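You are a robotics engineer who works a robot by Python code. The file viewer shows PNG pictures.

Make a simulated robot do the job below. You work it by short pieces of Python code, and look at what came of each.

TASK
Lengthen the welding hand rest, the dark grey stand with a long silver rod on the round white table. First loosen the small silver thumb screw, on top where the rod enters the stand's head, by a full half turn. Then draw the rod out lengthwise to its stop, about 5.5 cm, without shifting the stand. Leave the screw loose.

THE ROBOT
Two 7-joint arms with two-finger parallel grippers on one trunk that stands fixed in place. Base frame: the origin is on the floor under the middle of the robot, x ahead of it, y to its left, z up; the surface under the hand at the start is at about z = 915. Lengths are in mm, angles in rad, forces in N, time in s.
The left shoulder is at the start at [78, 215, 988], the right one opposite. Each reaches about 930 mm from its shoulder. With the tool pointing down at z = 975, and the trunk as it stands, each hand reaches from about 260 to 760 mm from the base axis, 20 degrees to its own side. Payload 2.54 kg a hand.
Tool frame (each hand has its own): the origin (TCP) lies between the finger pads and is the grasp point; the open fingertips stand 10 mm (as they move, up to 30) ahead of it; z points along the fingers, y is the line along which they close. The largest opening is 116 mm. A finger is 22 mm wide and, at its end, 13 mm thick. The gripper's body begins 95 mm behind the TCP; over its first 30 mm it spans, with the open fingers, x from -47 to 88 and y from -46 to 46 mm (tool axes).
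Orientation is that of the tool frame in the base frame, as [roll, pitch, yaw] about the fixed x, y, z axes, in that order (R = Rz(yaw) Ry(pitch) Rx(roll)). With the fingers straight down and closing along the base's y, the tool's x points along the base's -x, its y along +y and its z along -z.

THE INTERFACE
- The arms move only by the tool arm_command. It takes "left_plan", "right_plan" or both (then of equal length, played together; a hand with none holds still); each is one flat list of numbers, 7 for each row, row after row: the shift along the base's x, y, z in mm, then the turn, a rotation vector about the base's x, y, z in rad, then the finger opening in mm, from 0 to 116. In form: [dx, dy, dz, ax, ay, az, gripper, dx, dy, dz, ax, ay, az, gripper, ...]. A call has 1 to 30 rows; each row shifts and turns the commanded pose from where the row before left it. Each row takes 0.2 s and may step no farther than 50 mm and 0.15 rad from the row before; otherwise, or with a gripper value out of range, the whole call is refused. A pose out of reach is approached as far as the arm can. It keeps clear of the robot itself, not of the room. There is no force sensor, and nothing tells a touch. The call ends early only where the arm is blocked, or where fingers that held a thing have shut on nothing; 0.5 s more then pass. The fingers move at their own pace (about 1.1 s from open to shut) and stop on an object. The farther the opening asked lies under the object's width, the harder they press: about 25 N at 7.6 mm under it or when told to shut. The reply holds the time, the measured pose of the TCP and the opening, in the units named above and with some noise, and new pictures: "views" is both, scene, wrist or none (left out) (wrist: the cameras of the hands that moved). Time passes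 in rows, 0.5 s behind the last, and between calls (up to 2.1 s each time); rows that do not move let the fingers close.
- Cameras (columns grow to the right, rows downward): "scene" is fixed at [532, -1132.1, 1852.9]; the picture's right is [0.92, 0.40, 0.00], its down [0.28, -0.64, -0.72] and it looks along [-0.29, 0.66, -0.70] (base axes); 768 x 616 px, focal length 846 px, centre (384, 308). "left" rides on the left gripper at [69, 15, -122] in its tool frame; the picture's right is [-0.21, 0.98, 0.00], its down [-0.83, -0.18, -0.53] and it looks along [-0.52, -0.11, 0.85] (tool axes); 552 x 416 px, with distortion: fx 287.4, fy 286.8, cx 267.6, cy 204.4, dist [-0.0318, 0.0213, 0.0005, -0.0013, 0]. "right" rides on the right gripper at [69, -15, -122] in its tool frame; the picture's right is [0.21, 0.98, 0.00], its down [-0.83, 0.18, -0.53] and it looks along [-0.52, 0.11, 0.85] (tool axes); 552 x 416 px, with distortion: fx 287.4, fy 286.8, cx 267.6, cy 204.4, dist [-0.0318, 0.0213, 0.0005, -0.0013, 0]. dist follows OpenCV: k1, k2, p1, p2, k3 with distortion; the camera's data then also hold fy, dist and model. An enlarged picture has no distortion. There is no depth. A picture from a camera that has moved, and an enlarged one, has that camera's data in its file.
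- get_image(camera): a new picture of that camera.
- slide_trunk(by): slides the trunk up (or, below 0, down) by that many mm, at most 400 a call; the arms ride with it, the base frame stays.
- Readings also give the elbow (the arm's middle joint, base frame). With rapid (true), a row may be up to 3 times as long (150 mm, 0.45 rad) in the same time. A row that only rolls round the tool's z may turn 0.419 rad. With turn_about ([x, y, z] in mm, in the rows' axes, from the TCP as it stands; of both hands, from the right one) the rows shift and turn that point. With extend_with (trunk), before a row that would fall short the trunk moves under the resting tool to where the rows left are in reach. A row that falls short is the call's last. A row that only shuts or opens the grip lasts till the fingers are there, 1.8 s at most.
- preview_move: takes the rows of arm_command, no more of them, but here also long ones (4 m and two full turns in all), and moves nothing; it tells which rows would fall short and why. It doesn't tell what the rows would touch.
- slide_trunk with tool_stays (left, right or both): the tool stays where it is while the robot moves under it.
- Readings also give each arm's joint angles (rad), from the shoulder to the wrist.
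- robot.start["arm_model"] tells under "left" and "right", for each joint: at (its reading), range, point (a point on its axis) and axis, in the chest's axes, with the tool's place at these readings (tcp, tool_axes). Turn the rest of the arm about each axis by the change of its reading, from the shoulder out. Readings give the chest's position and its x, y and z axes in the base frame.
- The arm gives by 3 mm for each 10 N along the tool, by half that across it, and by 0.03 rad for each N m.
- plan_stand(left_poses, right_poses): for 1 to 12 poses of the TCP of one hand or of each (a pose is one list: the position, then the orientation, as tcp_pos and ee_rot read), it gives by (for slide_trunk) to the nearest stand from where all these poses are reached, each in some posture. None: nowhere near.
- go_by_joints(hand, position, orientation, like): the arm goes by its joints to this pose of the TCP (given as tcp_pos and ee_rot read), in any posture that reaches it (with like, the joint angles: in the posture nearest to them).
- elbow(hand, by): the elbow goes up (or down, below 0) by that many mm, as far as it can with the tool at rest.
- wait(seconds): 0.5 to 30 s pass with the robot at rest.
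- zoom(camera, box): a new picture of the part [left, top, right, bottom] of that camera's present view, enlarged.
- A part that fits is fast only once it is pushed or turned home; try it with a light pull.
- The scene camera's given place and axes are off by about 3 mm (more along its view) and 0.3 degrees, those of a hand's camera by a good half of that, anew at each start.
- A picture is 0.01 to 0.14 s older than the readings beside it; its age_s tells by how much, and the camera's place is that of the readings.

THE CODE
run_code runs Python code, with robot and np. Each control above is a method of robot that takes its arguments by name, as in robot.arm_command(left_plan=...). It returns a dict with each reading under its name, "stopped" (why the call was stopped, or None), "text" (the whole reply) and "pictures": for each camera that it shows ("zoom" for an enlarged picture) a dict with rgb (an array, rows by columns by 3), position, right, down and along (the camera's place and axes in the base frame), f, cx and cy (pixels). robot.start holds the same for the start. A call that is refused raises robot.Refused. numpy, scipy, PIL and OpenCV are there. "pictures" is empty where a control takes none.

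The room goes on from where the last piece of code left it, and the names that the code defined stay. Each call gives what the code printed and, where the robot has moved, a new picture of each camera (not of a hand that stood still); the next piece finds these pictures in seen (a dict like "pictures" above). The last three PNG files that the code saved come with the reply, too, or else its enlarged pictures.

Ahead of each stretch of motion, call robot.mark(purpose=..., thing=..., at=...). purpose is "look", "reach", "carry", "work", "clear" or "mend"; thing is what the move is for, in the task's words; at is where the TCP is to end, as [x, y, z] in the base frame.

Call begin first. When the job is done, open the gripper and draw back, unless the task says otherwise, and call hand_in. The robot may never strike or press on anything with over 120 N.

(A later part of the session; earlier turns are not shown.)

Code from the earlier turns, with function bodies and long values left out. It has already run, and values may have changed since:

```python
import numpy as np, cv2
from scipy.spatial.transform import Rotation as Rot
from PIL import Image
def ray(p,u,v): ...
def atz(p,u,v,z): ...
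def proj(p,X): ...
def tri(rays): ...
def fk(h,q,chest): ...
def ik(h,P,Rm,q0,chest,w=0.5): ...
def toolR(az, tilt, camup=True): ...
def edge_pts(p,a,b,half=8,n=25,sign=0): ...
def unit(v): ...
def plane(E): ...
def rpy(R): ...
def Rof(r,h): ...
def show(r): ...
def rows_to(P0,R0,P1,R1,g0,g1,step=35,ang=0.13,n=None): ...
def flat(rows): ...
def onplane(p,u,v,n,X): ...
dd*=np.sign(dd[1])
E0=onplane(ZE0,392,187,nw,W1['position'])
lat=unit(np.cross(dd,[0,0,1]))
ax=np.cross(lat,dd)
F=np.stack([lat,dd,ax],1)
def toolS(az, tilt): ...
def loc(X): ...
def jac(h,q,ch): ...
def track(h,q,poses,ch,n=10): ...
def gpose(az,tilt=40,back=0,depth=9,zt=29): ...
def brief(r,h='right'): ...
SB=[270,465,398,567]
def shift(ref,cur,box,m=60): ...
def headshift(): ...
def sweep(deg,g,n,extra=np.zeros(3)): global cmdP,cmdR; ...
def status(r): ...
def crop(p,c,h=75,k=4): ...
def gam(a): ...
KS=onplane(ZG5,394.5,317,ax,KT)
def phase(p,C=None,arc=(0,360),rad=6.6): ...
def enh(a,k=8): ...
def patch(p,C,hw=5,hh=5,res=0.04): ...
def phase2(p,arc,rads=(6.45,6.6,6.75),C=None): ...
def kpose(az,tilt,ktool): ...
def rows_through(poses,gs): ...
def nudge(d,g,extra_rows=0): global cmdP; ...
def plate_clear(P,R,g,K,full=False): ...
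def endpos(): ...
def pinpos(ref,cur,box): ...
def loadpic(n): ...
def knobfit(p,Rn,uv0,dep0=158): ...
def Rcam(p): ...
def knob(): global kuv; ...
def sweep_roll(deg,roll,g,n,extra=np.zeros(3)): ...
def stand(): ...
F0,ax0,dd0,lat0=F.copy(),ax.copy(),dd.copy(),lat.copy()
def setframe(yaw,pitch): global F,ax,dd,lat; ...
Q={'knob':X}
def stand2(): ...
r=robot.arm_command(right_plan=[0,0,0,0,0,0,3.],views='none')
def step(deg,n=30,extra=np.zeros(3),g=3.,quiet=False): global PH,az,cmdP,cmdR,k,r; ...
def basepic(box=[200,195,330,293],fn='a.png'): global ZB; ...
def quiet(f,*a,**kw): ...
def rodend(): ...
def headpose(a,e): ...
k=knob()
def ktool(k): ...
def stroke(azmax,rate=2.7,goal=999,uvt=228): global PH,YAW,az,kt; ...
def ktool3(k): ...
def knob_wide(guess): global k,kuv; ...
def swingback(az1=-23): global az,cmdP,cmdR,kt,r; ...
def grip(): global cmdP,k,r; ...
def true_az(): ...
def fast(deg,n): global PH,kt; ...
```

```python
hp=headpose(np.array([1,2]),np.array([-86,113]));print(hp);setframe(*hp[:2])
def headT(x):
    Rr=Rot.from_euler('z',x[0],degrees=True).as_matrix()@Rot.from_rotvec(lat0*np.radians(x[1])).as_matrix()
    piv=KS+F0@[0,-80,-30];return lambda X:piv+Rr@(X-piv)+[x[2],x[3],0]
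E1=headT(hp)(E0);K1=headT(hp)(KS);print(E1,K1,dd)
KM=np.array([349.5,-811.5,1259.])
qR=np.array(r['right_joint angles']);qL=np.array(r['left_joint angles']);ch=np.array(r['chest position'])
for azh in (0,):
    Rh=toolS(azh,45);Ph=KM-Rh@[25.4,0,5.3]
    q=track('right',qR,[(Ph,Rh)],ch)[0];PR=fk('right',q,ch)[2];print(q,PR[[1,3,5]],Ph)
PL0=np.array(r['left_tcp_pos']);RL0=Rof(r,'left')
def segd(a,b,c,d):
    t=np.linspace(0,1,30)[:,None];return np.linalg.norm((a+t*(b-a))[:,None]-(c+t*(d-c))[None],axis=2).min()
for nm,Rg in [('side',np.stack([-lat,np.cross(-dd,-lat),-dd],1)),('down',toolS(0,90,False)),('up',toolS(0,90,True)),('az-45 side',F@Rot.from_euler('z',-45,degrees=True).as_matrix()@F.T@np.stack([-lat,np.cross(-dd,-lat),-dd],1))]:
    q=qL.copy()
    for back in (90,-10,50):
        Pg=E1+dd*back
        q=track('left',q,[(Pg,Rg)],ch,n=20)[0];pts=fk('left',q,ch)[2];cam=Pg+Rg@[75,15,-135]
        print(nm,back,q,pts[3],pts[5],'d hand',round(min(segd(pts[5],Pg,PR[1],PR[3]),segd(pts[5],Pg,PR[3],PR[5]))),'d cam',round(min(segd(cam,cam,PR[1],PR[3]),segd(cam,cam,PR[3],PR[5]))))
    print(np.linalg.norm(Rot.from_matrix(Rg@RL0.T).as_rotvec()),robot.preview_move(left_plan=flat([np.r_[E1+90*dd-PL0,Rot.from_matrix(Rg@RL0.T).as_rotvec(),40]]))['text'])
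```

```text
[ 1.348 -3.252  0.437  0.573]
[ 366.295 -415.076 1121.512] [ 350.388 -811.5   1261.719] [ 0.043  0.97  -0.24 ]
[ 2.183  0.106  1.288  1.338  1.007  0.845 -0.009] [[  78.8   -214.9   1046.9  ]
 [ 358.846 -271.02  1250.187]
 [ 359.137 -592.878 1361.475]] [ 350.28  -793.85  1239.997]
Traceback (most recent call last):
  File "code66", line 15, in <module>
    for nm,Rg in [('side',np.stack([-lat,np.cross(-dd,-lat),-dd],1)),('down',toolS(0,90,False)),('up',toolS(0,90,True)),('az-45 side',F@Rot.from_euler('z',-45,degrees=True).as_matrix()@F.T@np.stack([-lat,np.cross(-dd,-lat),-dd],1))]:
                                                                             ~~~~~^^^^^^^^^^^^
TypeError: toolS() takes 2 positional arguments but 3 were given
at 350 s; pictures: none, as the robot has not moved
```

```python
Rside=np.stack([-lat,np.cross(-dd,-lat),-dd],1)
for nm,Rg in [('side',Rside),('down',F@toolR(90,90,False)),('up',toolS(0,90)),('side, tilt 70',Rot.from_rotvec(lat*np.radians(20)).as_matrix()@Rside)]:
    q=qL.copy()
    for back in (90,-10,50):
        Pg=E1+dd*back
        q=track('left',q,[(Pg,Rg)],ch,n=20)[0];pts=fk('left',q,ch)[2];cam=Pg+Rg@[75,15,-135]
        print(nm,back,q,pts[3],pts[5],'d hand',round(min(segd(pts[5],Pg,PR[1],PR[3]),segd(pts[5],Pg,PR[3],PR[5]))),'d cam',round(min(segd(cam,cam,PR[1],PR[3]),segd(cam,cam,PR[3],PR[5]))))
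    print(np.linalg.norm(Rot.from_matrix(Rg@RL0.T).as_rotvec()),robot.preview_move(left_plan=flat([np.r_[E1+90*dd-PL0,Rot.from_matrix(Rg@RL0.T).as_rotvec(),40]]))['text'])
```

```text
side 90 [ 1.491  0.118 -1.512  1.893 -0.908 -0.229 -2.317] [ 427.688  236.594 1020.298] [ 380.244  -99.858 1043.612] d hand 141 d cam 134
side -10 [ 1.553 -0.16  -1.499  1.605 -0.875 -0.222 -2.305] [ 421.139  139.77  1042.228] [ 375.959 -196.847 1067.588] d hand 141 d cam 114
side 50 [ 1.527  0.007 -1.516  1.787 -0.883 -0.241 -2.315] [ 428.631  197.592 1032.617] [ 378.53  -138.653 1053.202] d hand 141 d cam 117
1.8139026173585675 every row is in reach
down 90 [ 1.317  0.095 -1.361  1.892 -3.28   0.128 -1.652] [418.87  228.74  962.885] [ 380.195  -99.857 1043.607] d hand 141 d cam 228
down -10 [ 1.381 -0.184 -1.358  1.604 -3.278  0.127 -1.65 ] [413.997 131.828 986.893] [ 375.91  -196.846 1067.583] d hand 141 d cam 212
down 50 [ 1.344 -0.017 -1.363  1.787 -3.278  0.138 -1.651] [420.365 189.5   972.266] [ 378.481 -138.653 1053.197] d hand 141 d cam 216
2.2604326437911673 every row is in reach
up 90 [ 1.279  0.086 -1.329  1.893  0.145 -0.129 -1.966] [415.712 225.86  950.638] [ 380.246  -99.869 1043.569] d hand 141 d cam 122
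up -10 [ 1.343 -0.193 -1.326  1.605  0.142 -0.127 -1.968] [410.893 128.994 974.841] [ 375.961 -196.857 1067.545] d hand 141 d cam 70
up 50 [ 1.303 -0.026 -1.329  1.787  0.143 -0.138 -1.967] [416.966 186.398 959.082] [ 378.532 -138.664 1053.159] d hand 141 d cam 93
2.2194600519713195 every row is in reach
side, tilt 70 90 [ 2.019  0.123 -1.744  1.881 -0.748 -0.136 -1.984] [ 395.429  238.511 1195.528] [ 380.485  -94.36  1125.042] d hand 124 d cam 106
side, tilt 70 -10 [ 2.052 -0.145 -1.702  1.581 -0.705 -0.088 -1.949] [ 384.369  144.724 1203.638] [ 376.2   -191.348 1149.019] d hand 96 d cam 75
side, tilt 70 50 [ 2.041  0.014 -1.733  1.77  -0.724 -0.13  -1.968] [ 392.508  200.28  1202.655] [ 378.771 -133.155 1134.633] d hand 113 d cam 82
1.464993246886658 every row is in reach
at 350 s; pictures: scene
```

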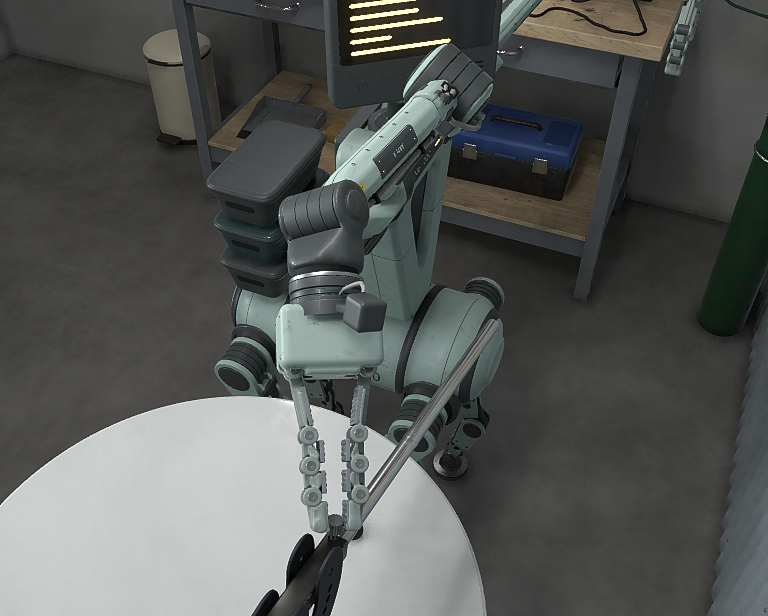

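```python
Pn=np.array(r['right_tcp_pos']);Rn=Rof(r,'right');cmdP,cmdR=Pn.copy(),Rn.copy()
Rh=toolS(0,45);Ph=KM-Rh@[25.4,0,5.3];Ppre=Ph+30*ax+16*dd
p1=Pn-8*Rn[:,2]+2*ax;p2=Pn-20*Rn[:,2]+2*ax
rv=Rot.from_matrix(Rh@Rn.T).as_rotvec()
poses=[(Pn,Rn),(p1,Rn),(p2,Rn)]+[(p2+f*(Ppre-p2),Rot.from_rotvec(rv*f).as_matrix()@Rn) for f in np.linspace(0,1,6)[1:]]
rows,P,R=rows_through(poses,[19.,19.]+[36.]*6)
for P_,R_ in poses:print(R_.T@(KM-P_),plate_clear(P_,R_,36,KM))
robot.mark(purpose='clear',thing='thumb screw',at=[float(x) for x in P])
r=robot.arm_command(right_plan=flat(rows),views='none');cmdP,cmdR=P,R;brief(r)
robot.mark(purpose='reach',thing="stand's head",at=[float(x) for x in P])
r=robot.elbow(hand='right',by=70);brief(r)
stand()
ZG21=robot.zoom(camera='scene',box=SB)['pictures']['zoom']
ZW5=robot.zoom(camera='right',box=[210,95,350,200])['pictures']['zoom']
```

```text
[-2.389 -0.078 22.246] [2.6, 21.3]
[-3.779 -0.079 31.684] [12.0, 28.9]
[-3.779 -0.079 43.684] [24.0, 39.5]
[-0.747  0.779 41.674] [24.0, 36.7]
[ 2.756  1.36  40.136] [24.3, 34.0]
[ 6.681  1.512 39.027] [24.9, 31.6]
[10.958  1.098 38.285] [25.9, 29.5]
[15.501  0.    37.827] [27.9, 27.9]
352.5 None right [351.0, -772.8, 1263.6] [-3.139, -1.034, -1.619] 35.9 [2.192, 0.061, 1.251, 1.342, 0.988, 0.892, 0.002] [358.2, -255.8, 1254.5] [48.5, -0.2, 1046.9]
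353.8 None right [350.9, -773.1, 1263.4] [3.135, -1.028, -1.608] 35.9 [2.501, 0.026, 1.642, 1.337, 0.34, 0.7, 0.349] [285.9, -242.5, 1328.7] [48.7, -0.3, 1046.7]
  stand (1, 2, 0.994) (6, 8, 0.991) (-86, 114, 0.054)
at 354 s; pictures: scene, right, 402_zoom.png, 403_zoom.png, 404_zoom.png
```

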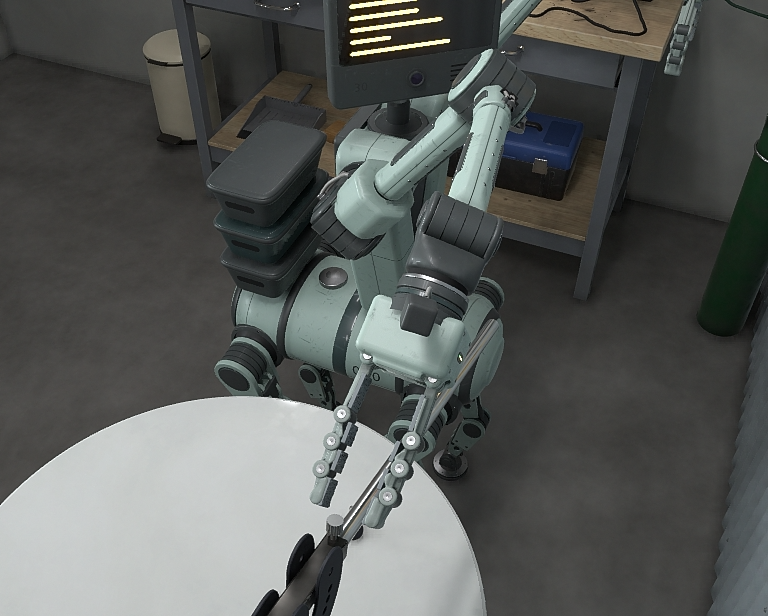

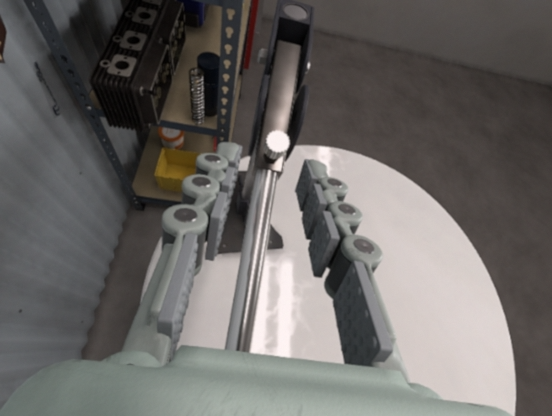

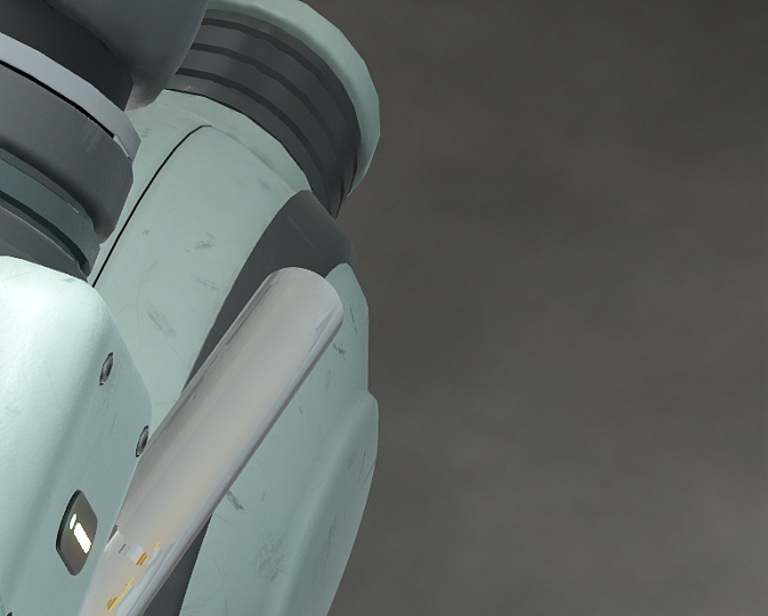

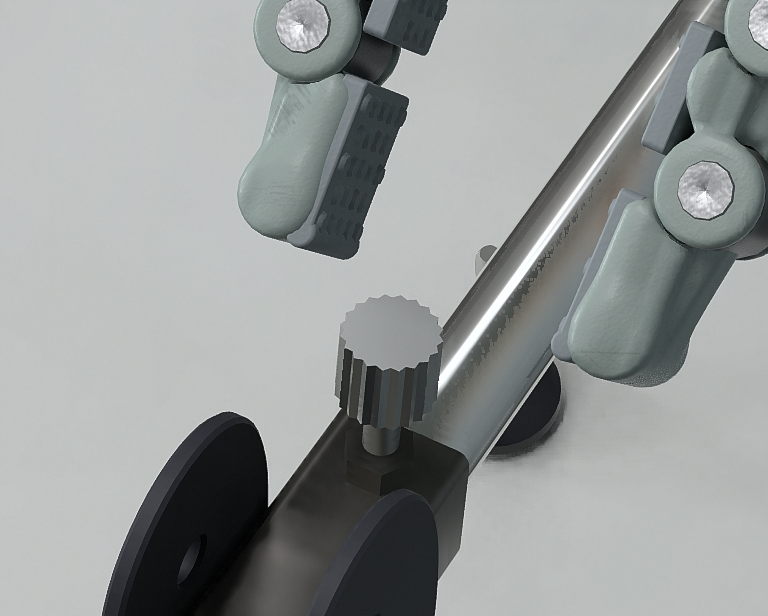

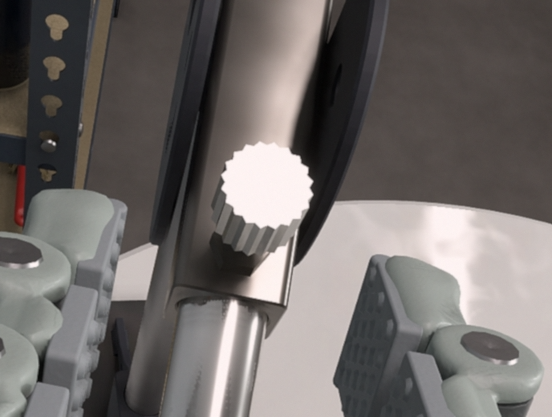

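```python
k5=knobfit(ZW5,Rcam(ZW5),(267,185),168);print('phase',k5['ph'],k5['score'])
PL0=np.array(r['left_tcp_pos']);RL0=Rof(r,'left');PLp=E1+75*dd
rows=rows_to(PL0,RL0,PLp,Rside,116,44,n=15)
print(robot.preview_move(left_plan=flat(rows))['text'])
robot.mark(purpose='reach',thing='rod',at=[float(x) for x in PLp])
r=robot.arm_command(left_plan=flat(rows),views='none');brief(r,'left');brief(r)
ZL1=robot.zoom(camera='left',box=[180,40,380,190])['pictures']['zoom']
ZS2=robot.zoom(camera='scene',box=[450,240,580,344])['pictures']['zoom']
```

```text
phase 0.2759978986089312 0.9349107233143871
every row is in reach
357.3 None left [369.9, -341.5, 1104.4] [-1.322, -0.003, 3.1] 43.9 [1.497, 0.082, -1.515, 1.857, -0.916, -0.239, -2.302] [427.9, 221.8, 1020.9] [48.6, -0.1, 1048.7]
357.3 None right [350.5, -772.9, 1263.9] [3.135, -1.028, -1.608] 35.9 [2.499, 0.026, 1.642, 1.339, 0.342, 0.698, 0.347] [285.9, -242.5, 1328.7] [48.6, -0.1, 1048.7]
at 357 s; pictures: scene, left, 408_zoom.png, 409_zoom.png
```

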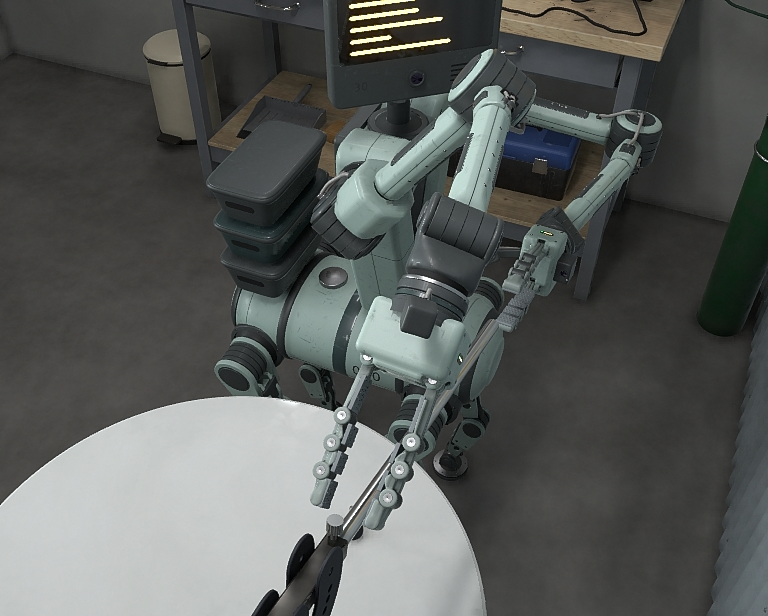

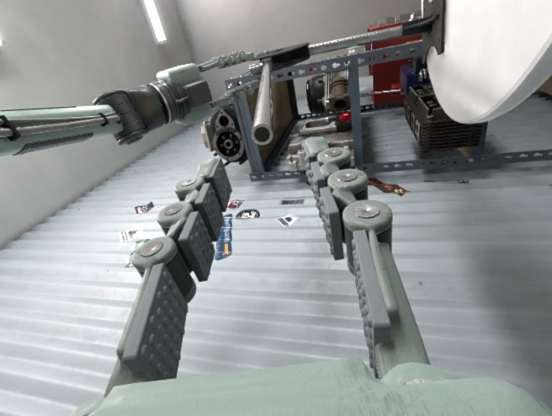

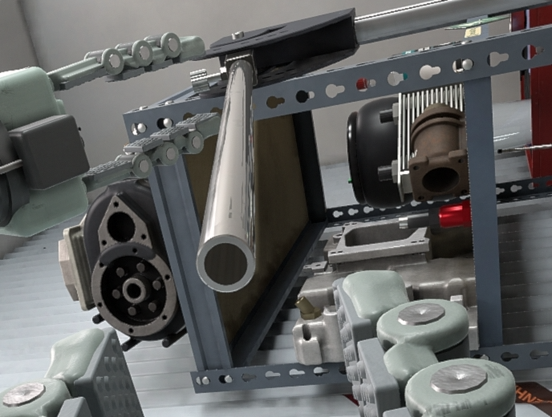

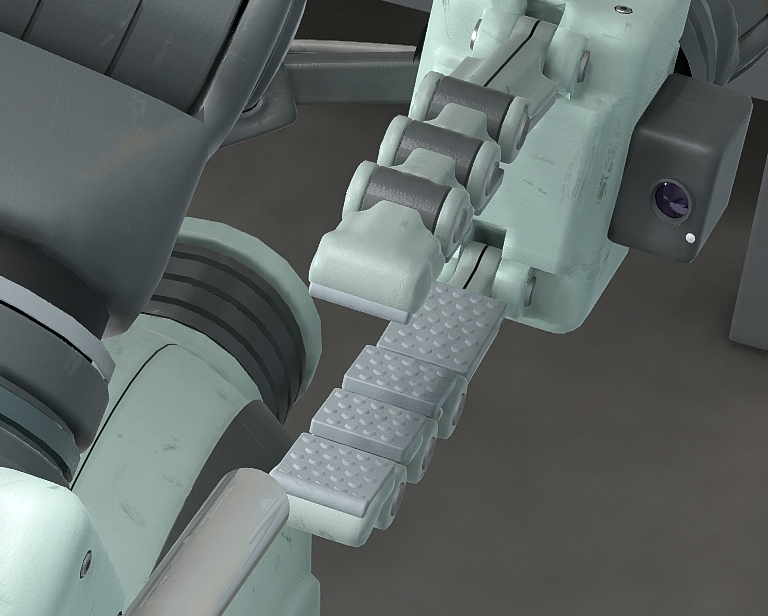

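```python
PLn=np.array(r['left_tcp_pos']);RLn=Rof(r,'left')
ue=proj(ZS2,E1)[0];print(ue,proj(ZL1,E1))
for nm,a,b in [('end',(225.5,263.5),ue),('upper +x',(108,327),(310,290)),('lower +x',(333,277),(272,474))]:
    X,e=tri([ray(ZL1,*a),ray(ZS2,*b)]);Q[nm]=X;print(nm,X,RLn.T@(X-PLn),np.round(e,2))
X,e=tri([ray(ZL1,240,72),ray(ZW5,227,312)]);print('root',X,e,unit(Q['end']-X),dd)
Pn=np.array(r['right_tcp_pos']);Rn=Rof(r,'right')
ZG22=robot.zoom(camera='scene',box=SB)['pictures']['zoom']
ZW6=robot.zoom(camera='right',box=[210,95,350,200])['pictures']['zoom']
ZL2=robot.zoom(camera='left',box=[205,25,325,115])['pictures']['zoom']
```

```text
[257.368 495.612] [[246.266 276.963]]
end [ 366.433 -423.67  1129.663] [ 0.123 -4.233 85.932] [1.75 1.75]
upper +x [ 361.876 -375.096 1143.379] [  6.737 -29.412  42.45 ] [0.67 0.67]
lower +x [ 358.8   -379.18  1091.865] [ 9.486 21.56  33.841] [1.68 1.68]
root [ 346.658 -809.966 1223.106] [np.float64(0.5530683103450454), np.float64(0.5530683103451278)] [ 0.05   0.971 -0.235] [ 0.043  0.97  -0.24 ]
at 357 s; pictures: 411_zoom.png, 412_zoom.png, 413_zoom.png
```

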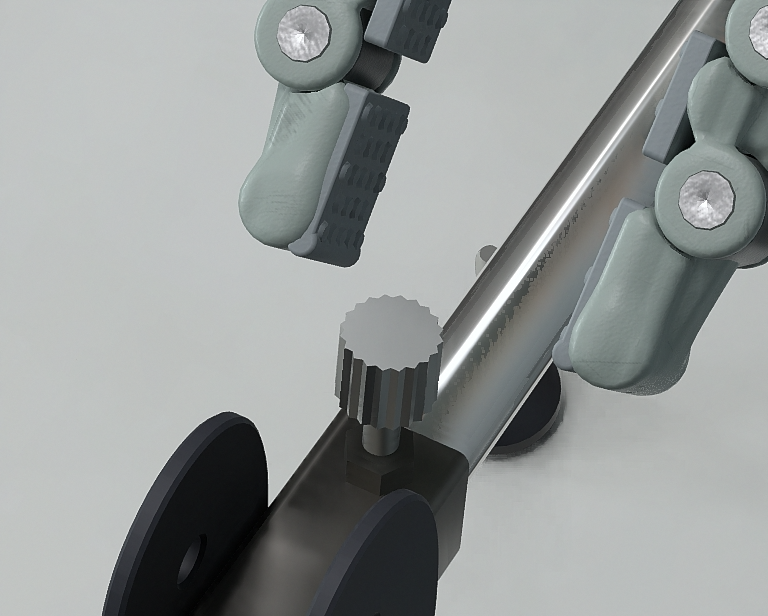

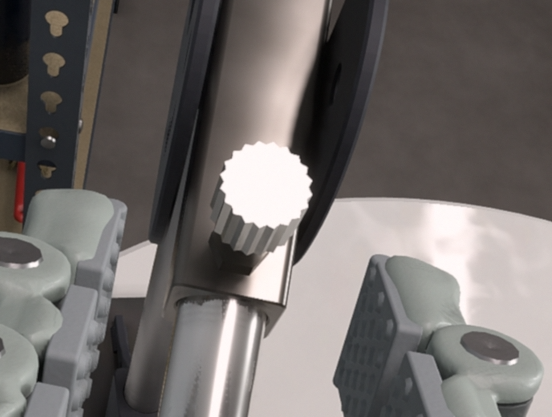

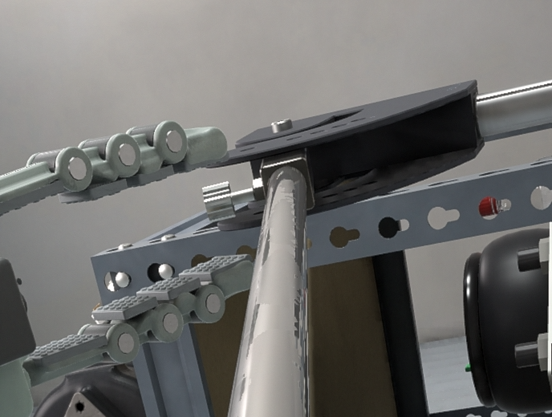

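```python
k5=knobfit(ZW6,Rcam(ZW6),(266,185),168);k5['p']=ZW6
X,e=tri([ray(ZW6,*k5['uv']),ray(ZG22,391,333)]);Xp,e2=tri([ray(ZW6,489,347),ray(ZG22,304,33)])
kk=Rn.T@(X-Xp)+[12.2,30.6,2.0];print(kk,ktool3(k5),e,e2)
kk=(kk+ktool3(k5))/2
dR=Rn@(kk-[24.6,0,6.1]);dL=RLn@np.array([1,-3.5,92.]);print(dR,dL)
dRv=ax*(dR@ax);dRh=dR-dRv
rowsR=[np.r_[a*dRv+b*dRh,0,0,0,36.] for a,b in zip((.3,.3,.25,.15,0,0),(.05,.1,.15,.25,.3,.15))]
rowsL=[np.r_[RLn@[a,-3.5*a,92*b],0,0,0,44.] for a,b in zip((.5,.5,0,0,0,0),(.2,.22,.2,.17,.13,.08))]
robot.mark(purpose='reach',thing="rod and stand's head",at=[float(x) for x in PLn+dL])
r=robot.arm_command(left_plan=flat(rowsL),right_plan=flat(rowsR),views='none');brief(r,'left');brief(r)
stand()
ZG23=robot.zoom(camera='scene',box=SB)['pictures']['zoom']
ZW7=robot.zoom(camera='right',box=[205,100,365,220])['pictures']['zoom']
ZL3=robot.zoom(camera='left',box=[170,115,370,265])['pictures']['zoom']
ZS3=robot.zoom(camera='scene',box=[440,270,570,374])['pictures']['zoom']
Image.fromarray(np.hstack([ZG23['rgb'],ZS3['rgb']])).save('a.png')
Image.fromarray(np.hstack([ZW7['rgb'],ZL3['rgb']])).save('b.png')
```

```text
[15.8    1.982 34.044] [15.977  1.165 34.707] [np.float64(1.1339353559217273), np.float64(1.1339353559218177)] [np.float64(1.1329882376371783), np.float64(1.1329882376370881)]
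[ -2.491 -19.624 -22.059] [ -4.593 -88.191  26.049]
358.9 None left [362.6, -430.0, 1129.1] [-1.324, -0.001, 3.1] 43.9 [1.569, -0.175, -1.506, 1.592, -0.883, -0.237, -2.281] [421.6, 131.8, 1049.4] [48.8, -0.3, 1048.7]
358.9 None right [346.5, -793.1, 1241.9] [3.135, -1.028, -1.608] 35.9 [2.487, 0.072, 1.653, 1.347, 0.358, 0.644, 0.335] [290.7, -258.4, 1324.7] [48.8, -0.3, 1048.7]
  stand (1, 2, 0.994) (6, 8, 0.991) (-82, 161, 0.161)
at 359 s; pictures: scene, right, left, a.png, b.png
```

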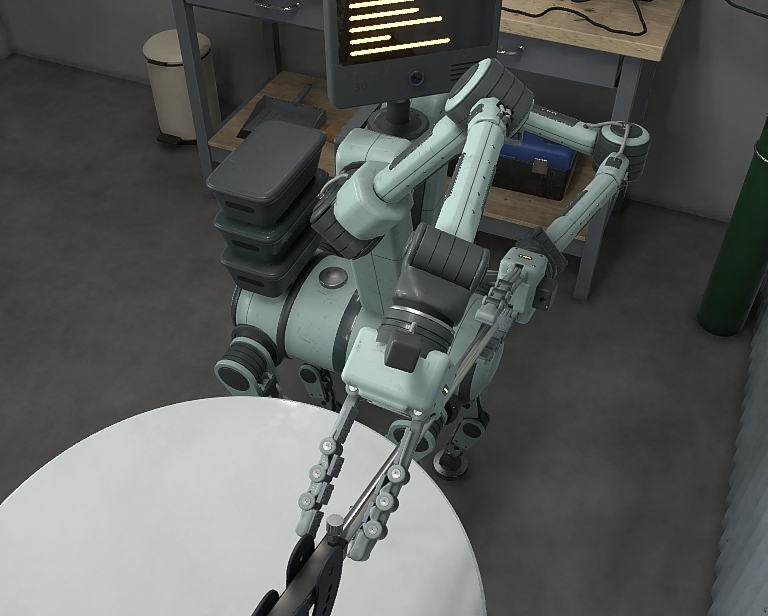

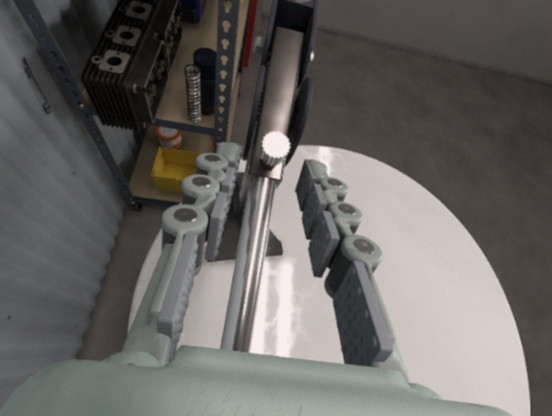

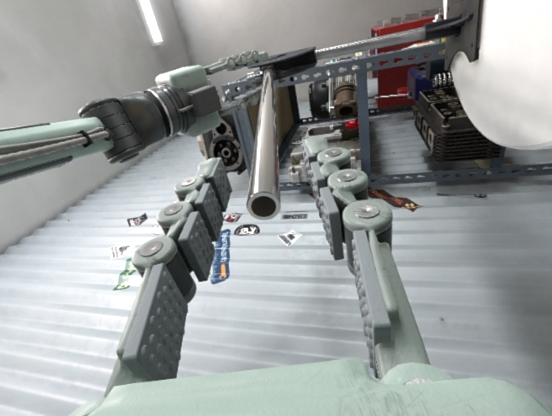

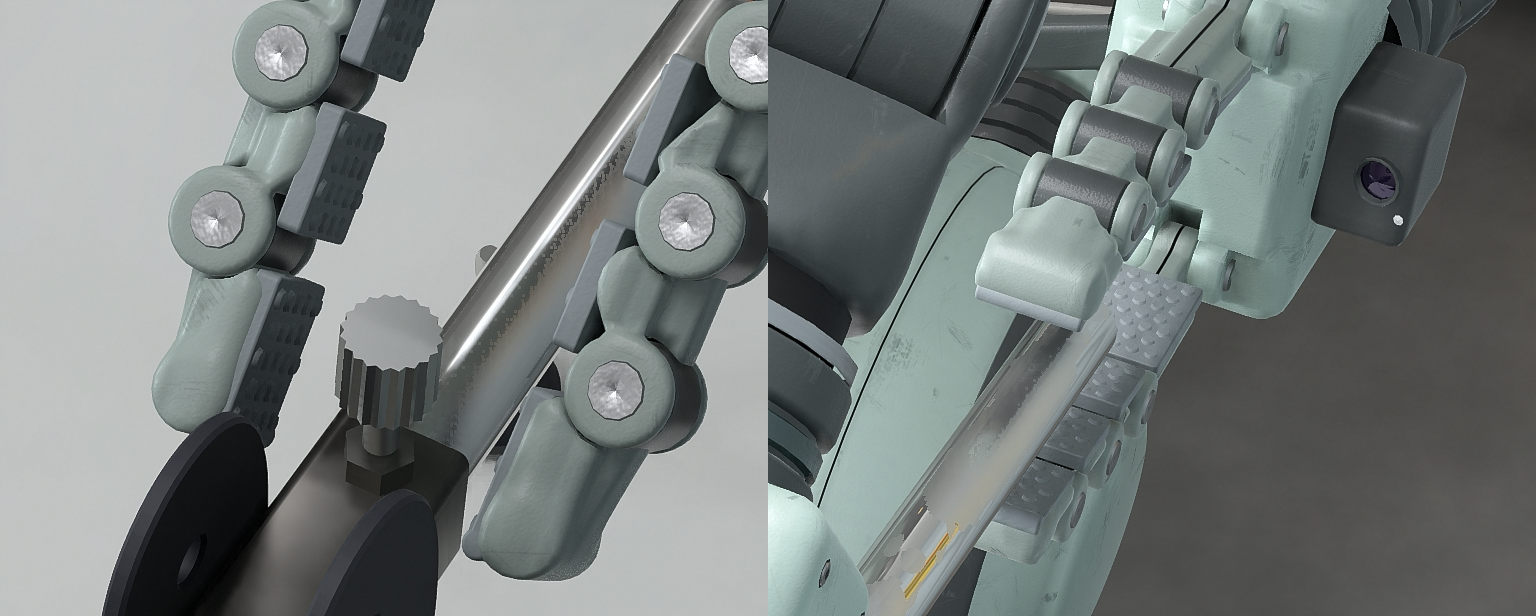

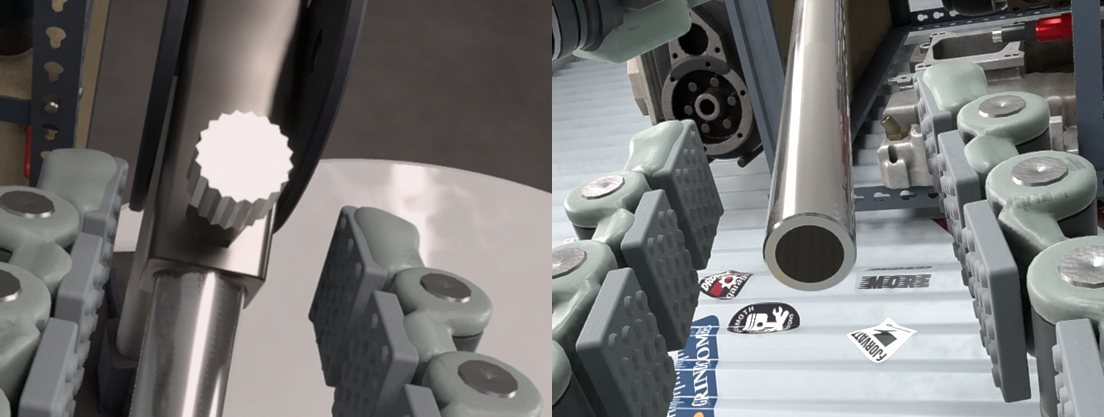

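```python
k5=knobfit(ZW7,Rcam(ZW7),(245,155),138);k5['p']=ZW7;print(ktool3(k5),k5['score'],k5['ph'])
Pn=np.array(r['right_tcp_pos']);Rn=Rof(r,'right');PLn=np.array(r['left_tcp_pos']);RLn=Rof(r,'left')
X,e=tri([ray(ZW7,*k5['uv']),ray(ZG23,391,333)]);Xa,e2=tri([ray(ZW7,446,285),ray(ZG23,217,218)]);Xb,e3=tri([ray(ZW7,26,203),ray(ZG23,616,390)])
print(Rn.T@(X-(Xa+Xb)/2)+[12.2,0,2.0],Rn.T@(Xa-Xb))
a=onplane(ZL3,50,186,RLn[:,0],PLn+12.2*RLn[:,0]);b=onplane(ZL3,448,106,RLn[:,0],PLn+12.2*RLn[:,0]);print(RLn.T@(a-PLn),RLn.T@(b-PLn))
o,d=ray(ZL3,258,251)
for dia in (14.8,15.2):print(RLn.T@(o+d*dia*ZL3['f']/93.5-PLn))
```

```text
[23.676 -2.333  7.209] 0.9503931045798876 0.06738458064719388
[23.556 -1.97   6.124] [ 0.669 60.654 -0.324]
[ 12.2   -38.026   4.81 ] [12.2   34.22   4.973]
[  4.081  -0.724 -17.218]
[  2.324  -1.163 -14.374]
at 359 s; pictures: none, as the robot has not moved
```

```python
d=np.round(Rn@np.array([-0.5,-1.9,0]),1)
robot.mark(purpose='reach',thing="rod and stand's head",at=[float(x) for x in PLn])
r=robot.arm_command(right_plan=flat([np.r_[d,0,0,0,36.],np.r_[0,0,0,0,0,0,8.]]),left_plan=flat([np.r_[0,0,0,0,0,0,44.],np.r_[0,0,0,0,0,0,5.]]),views='none');brief(r,'left');brief(r)
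def views():
    global ZG23,ZW7,ZL3,ZS3,k5
    stand()
    ZG23=robot.zoom(camera='scene',box=SB)['pictures']['zoom']
    ZW7=robot.zoom(camera='right',box=[205,100,365,220])['pictures']['zoom']
    ZL3=robot.zoom(camera='left',box=[170,115,370,265])['pictures']['zoom']
    ZS3=robot.zoom(camera='scene',box=[440,240,590,360])['pictures']['zoom']
    Image.fromarray(np.hstack([ZG23['rgb'],ZS3['rgb']])).save('a.png')
    Image.fromarray(np.hstack([ZW7['rgb'],ZL3['rgb']])).save('b.png')
    k5=knobfit(ZW7,Rcam(ZW7),(258,155),138);k5['p']=ZW7;print(ktool3(k5),k5['score'],k5['ph'])
views()
```

```text
359.9 None left [364.7, -429.3, 1127.6] [-1.324, -0.001, 3.092] 15.6 [1.552, -0.173, -1.491, 1.587, -0.904, -0.213, -2.276] [420.1, 136.4, 1042.6] [48.8, -0.3, 1048.6]
359.9 None right [348.9, -791.3, 1241.6] [3.135, -1.028, -1.61] 20.0 [2.484, 0.07, 1.655, 1.346, 0.36, 0.648, 0.34] [290.9, -259.0, 1325.0] [48.8, -0.3, 1048.6]
  stand (0, 0, 0.993) (5, 8, 0.991) (-146, 209, 0.124)
[24.014 -0.05   8.181] 0.9535457602217011 0.07717709502594872
at 360 s; pictures: scene, right, left, a.png, b.png
```

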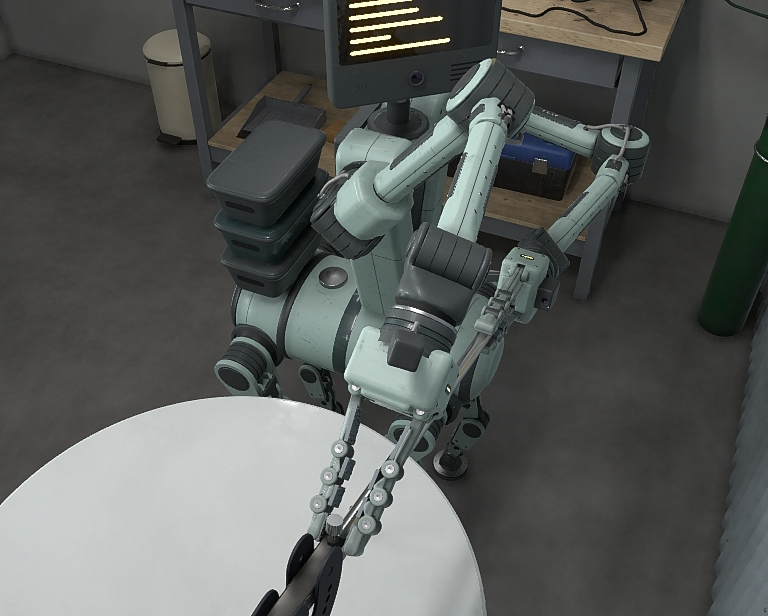

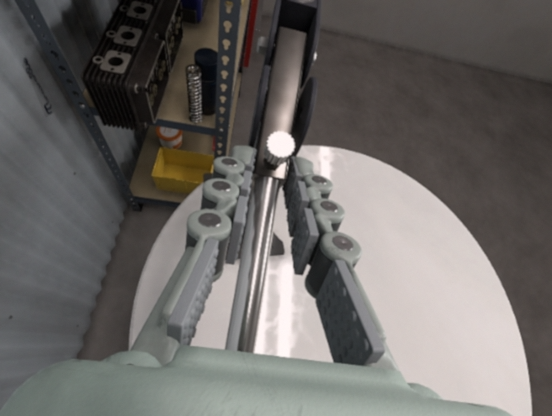

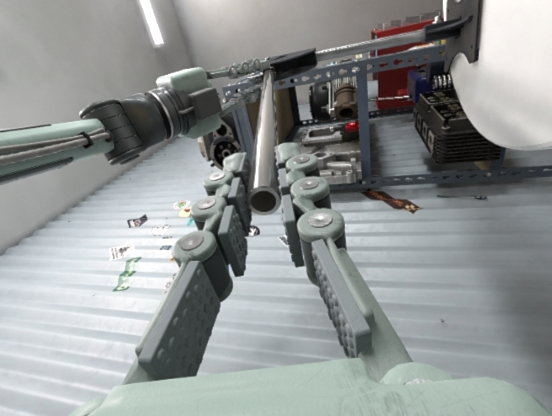

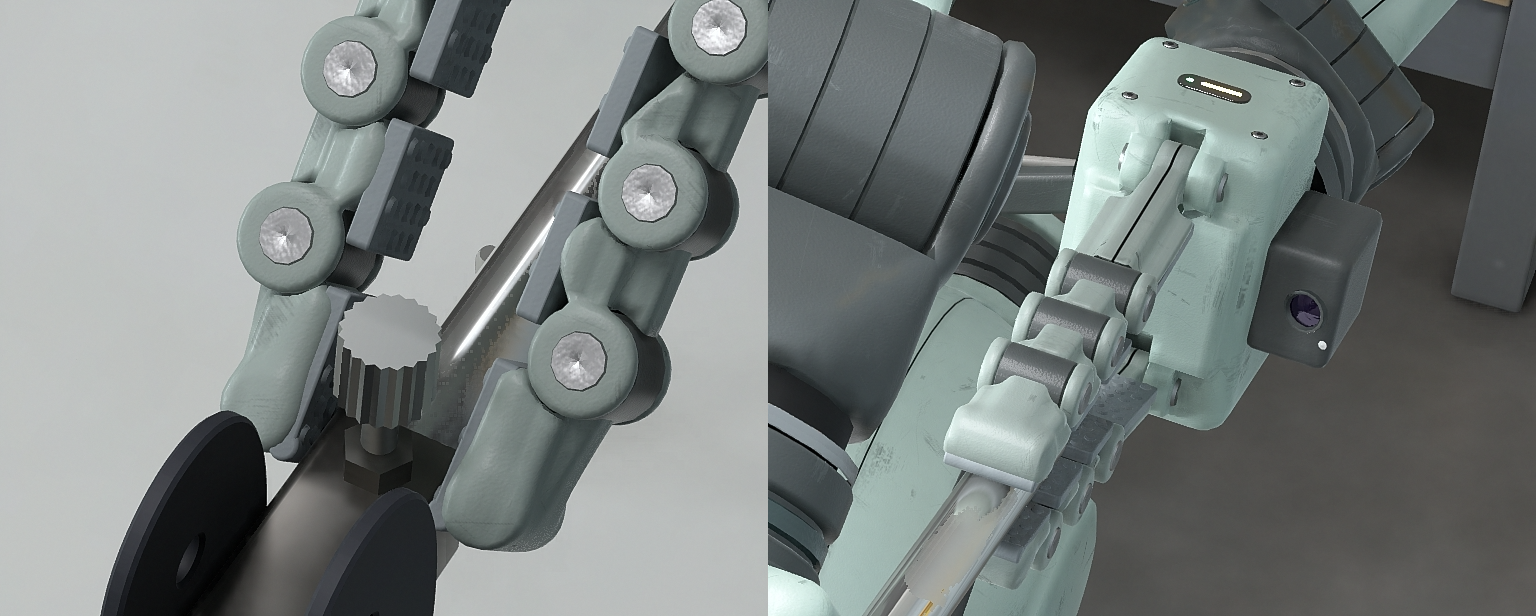

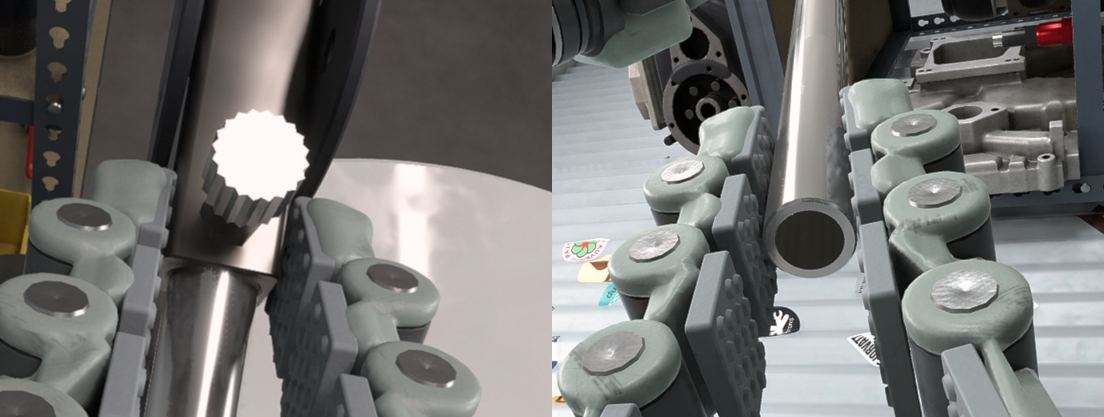

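```python
Pn=np.array(r['right_tcp_pos']);PLn=np.array(r['left_tcp_pos'])
piv=KM+F@[0,-80,-30];Rr=F0@F.T;rv=Rot.from_matrix(Rr).as_rotvec()
dL=piv+Rr@(PLn-piv)-PLn;dR=piv+Rr@(Pn-piv)-Pn;print(dL,dR,rv)
robot.mark(purpose='mend',thing='rod',at=[float(x) for x in PLn+dL])
r=robot.arm_command(right_plan=flat([np.r_[dR/4,rv/4,8.]]*4),left_plan=flat([np.r_[dL/4,rv/4,5.]]*4),views='none');brief(r,'left');brief(r)
setframe(0,0);views();PLs=np.array(r['left_tcp_pos']);ZS3a=ZS3;ZL3a=ZL3
```

```text
[11.399  5.548 26.705] [2.487 0.15  5.969] [ 0.057 -0.003 -0.024]
361.1 None left [376.0, -423.6, 1154.2] [-1.388, 0.0, 3.067] 15.6 [1.655, -0.147, -1.468, 1.559, -0.841, -0.115, -2.227] [420.9, 143.2, 1083.2] [48.7, -0.2, 1048.7]
361.1 None right [352.3, -792.2, 1247.1] [3.138, -0.97, -1.634] 20.0 [2.482, 0.106, 1.641, 1.248, 0.354, 0.77, 0.363] [292.0, -274.3, 1320.0] [48.7, -0.2, 1048.7]
  stand (15, 8, 0.999) (18, 12, 0.997) (-73, 108, 0.155)
[23.937 -0.077  8.203] 0.9575687395140778 0.3803805688682246
at 361 s; pictures: scene, right, left, a.png, b.png
```

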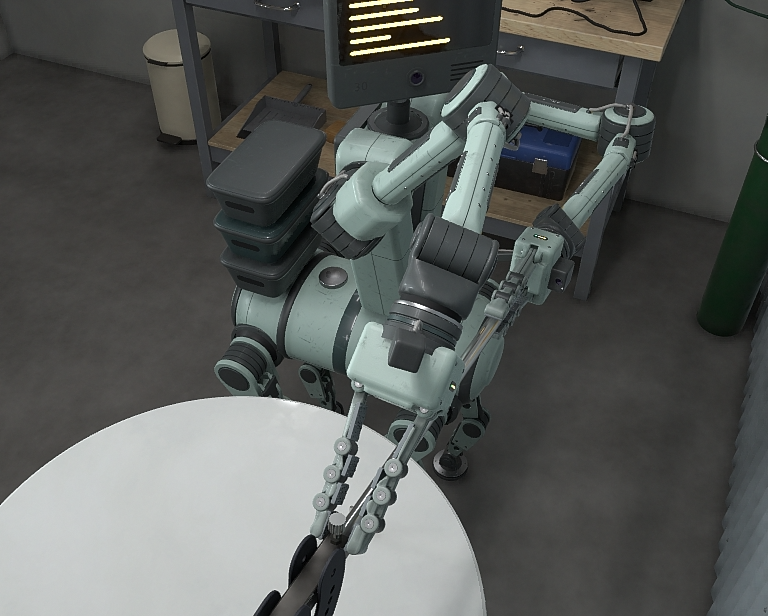

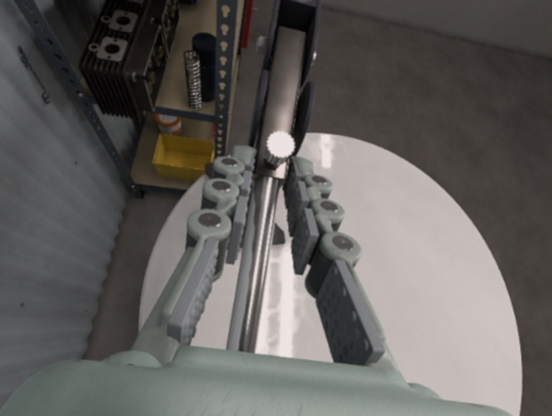

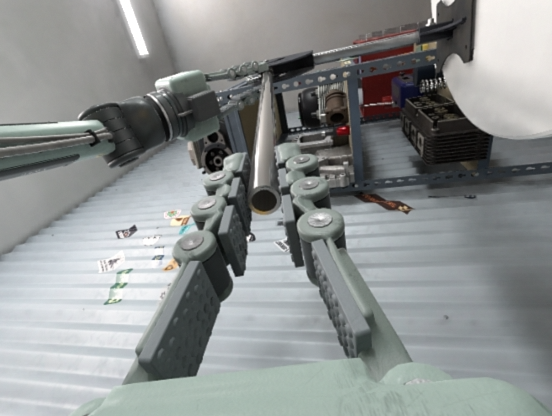

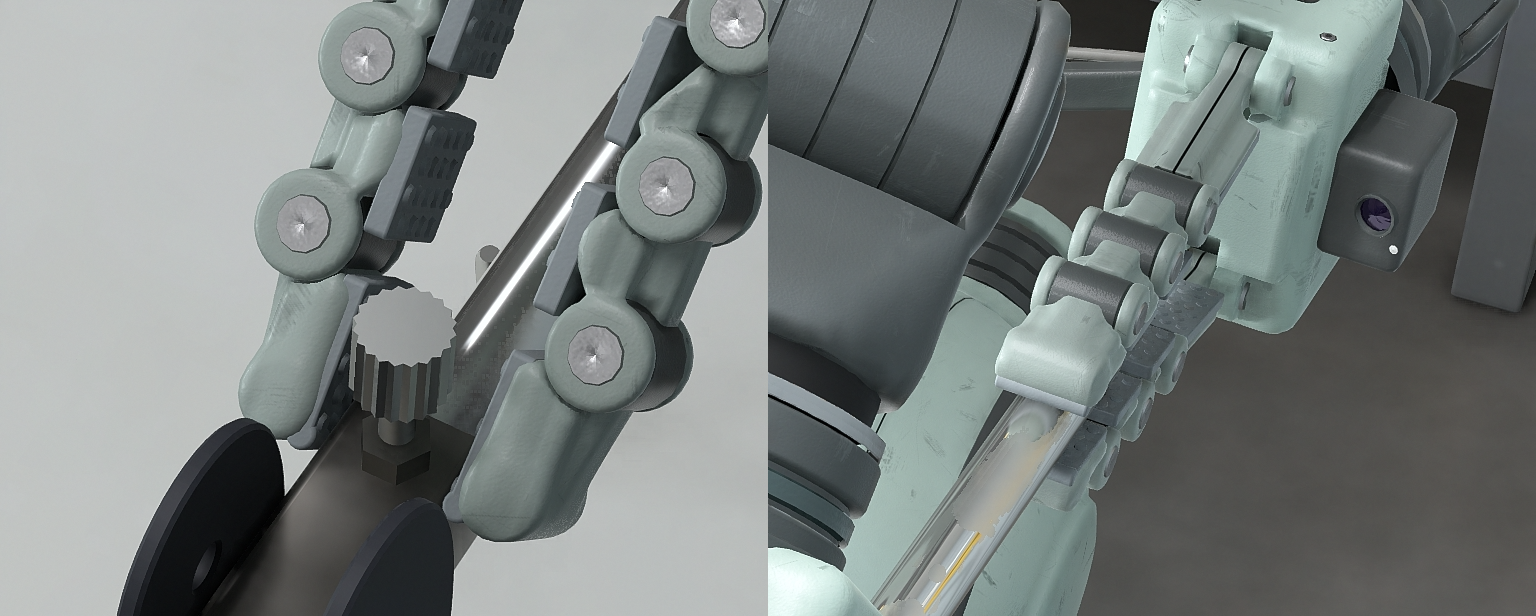

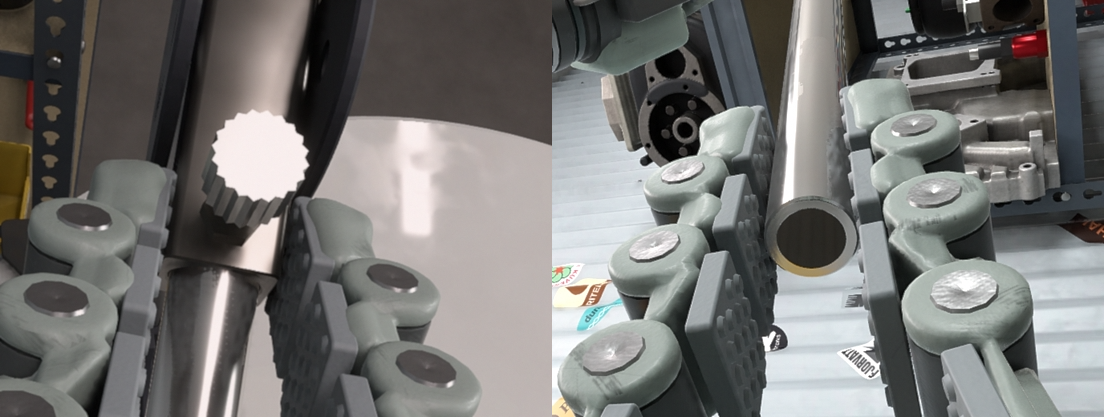

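```python
st=[3,6,8,8,8,7,4,2]
robot.mark(purpose='work',thing='rod',at=[float(x) for x in PLs+57*dd])
r=robot.arm_command(left_plan=flat([np.r_[x*dd,0,0,0,5.] for x in st]),right_plan=flat([np.r_[-1.2,0.3,0,0,0,0,8.]]+[np.r_[0,0,0,0,0,0,8.]]*7),views='none');brief(r,'left');brief(r)
print('drawn',F.T@(np.array(r['left_tcp_pos'])-PLs));views()
```

```text
363.1 None left [377.3, -380.0, 1149.0] [-1.389, -0.001, 3.071] 15.6 [1.649, -0.016, -1.482, 1.7, -0.84, -0.133, -2.22] [423.2, 192.6, 1077.1] [49.1, -0.3, 1048.6]
363.1 None right [352.5, -792.2, 1247.3] [3.14, -0.97, -1.635] 20.0 [2.484, 0.106, 1.641, 1.246, 0.356, 0.771, 0.363] [292.0, -274.3, 1320.0] [49.1, -0.3, 1048.6]
drawn [-1.652 43.8    2.923]
  stand (16, 10, 1.0) (18, 13, 0.998) (24, -25, 0.144)
[24.016 -0.165  8.016] 0.9606163876325748 0.28038533373921165
at 363 s; pictures: scene, left, a.png, b.png
```

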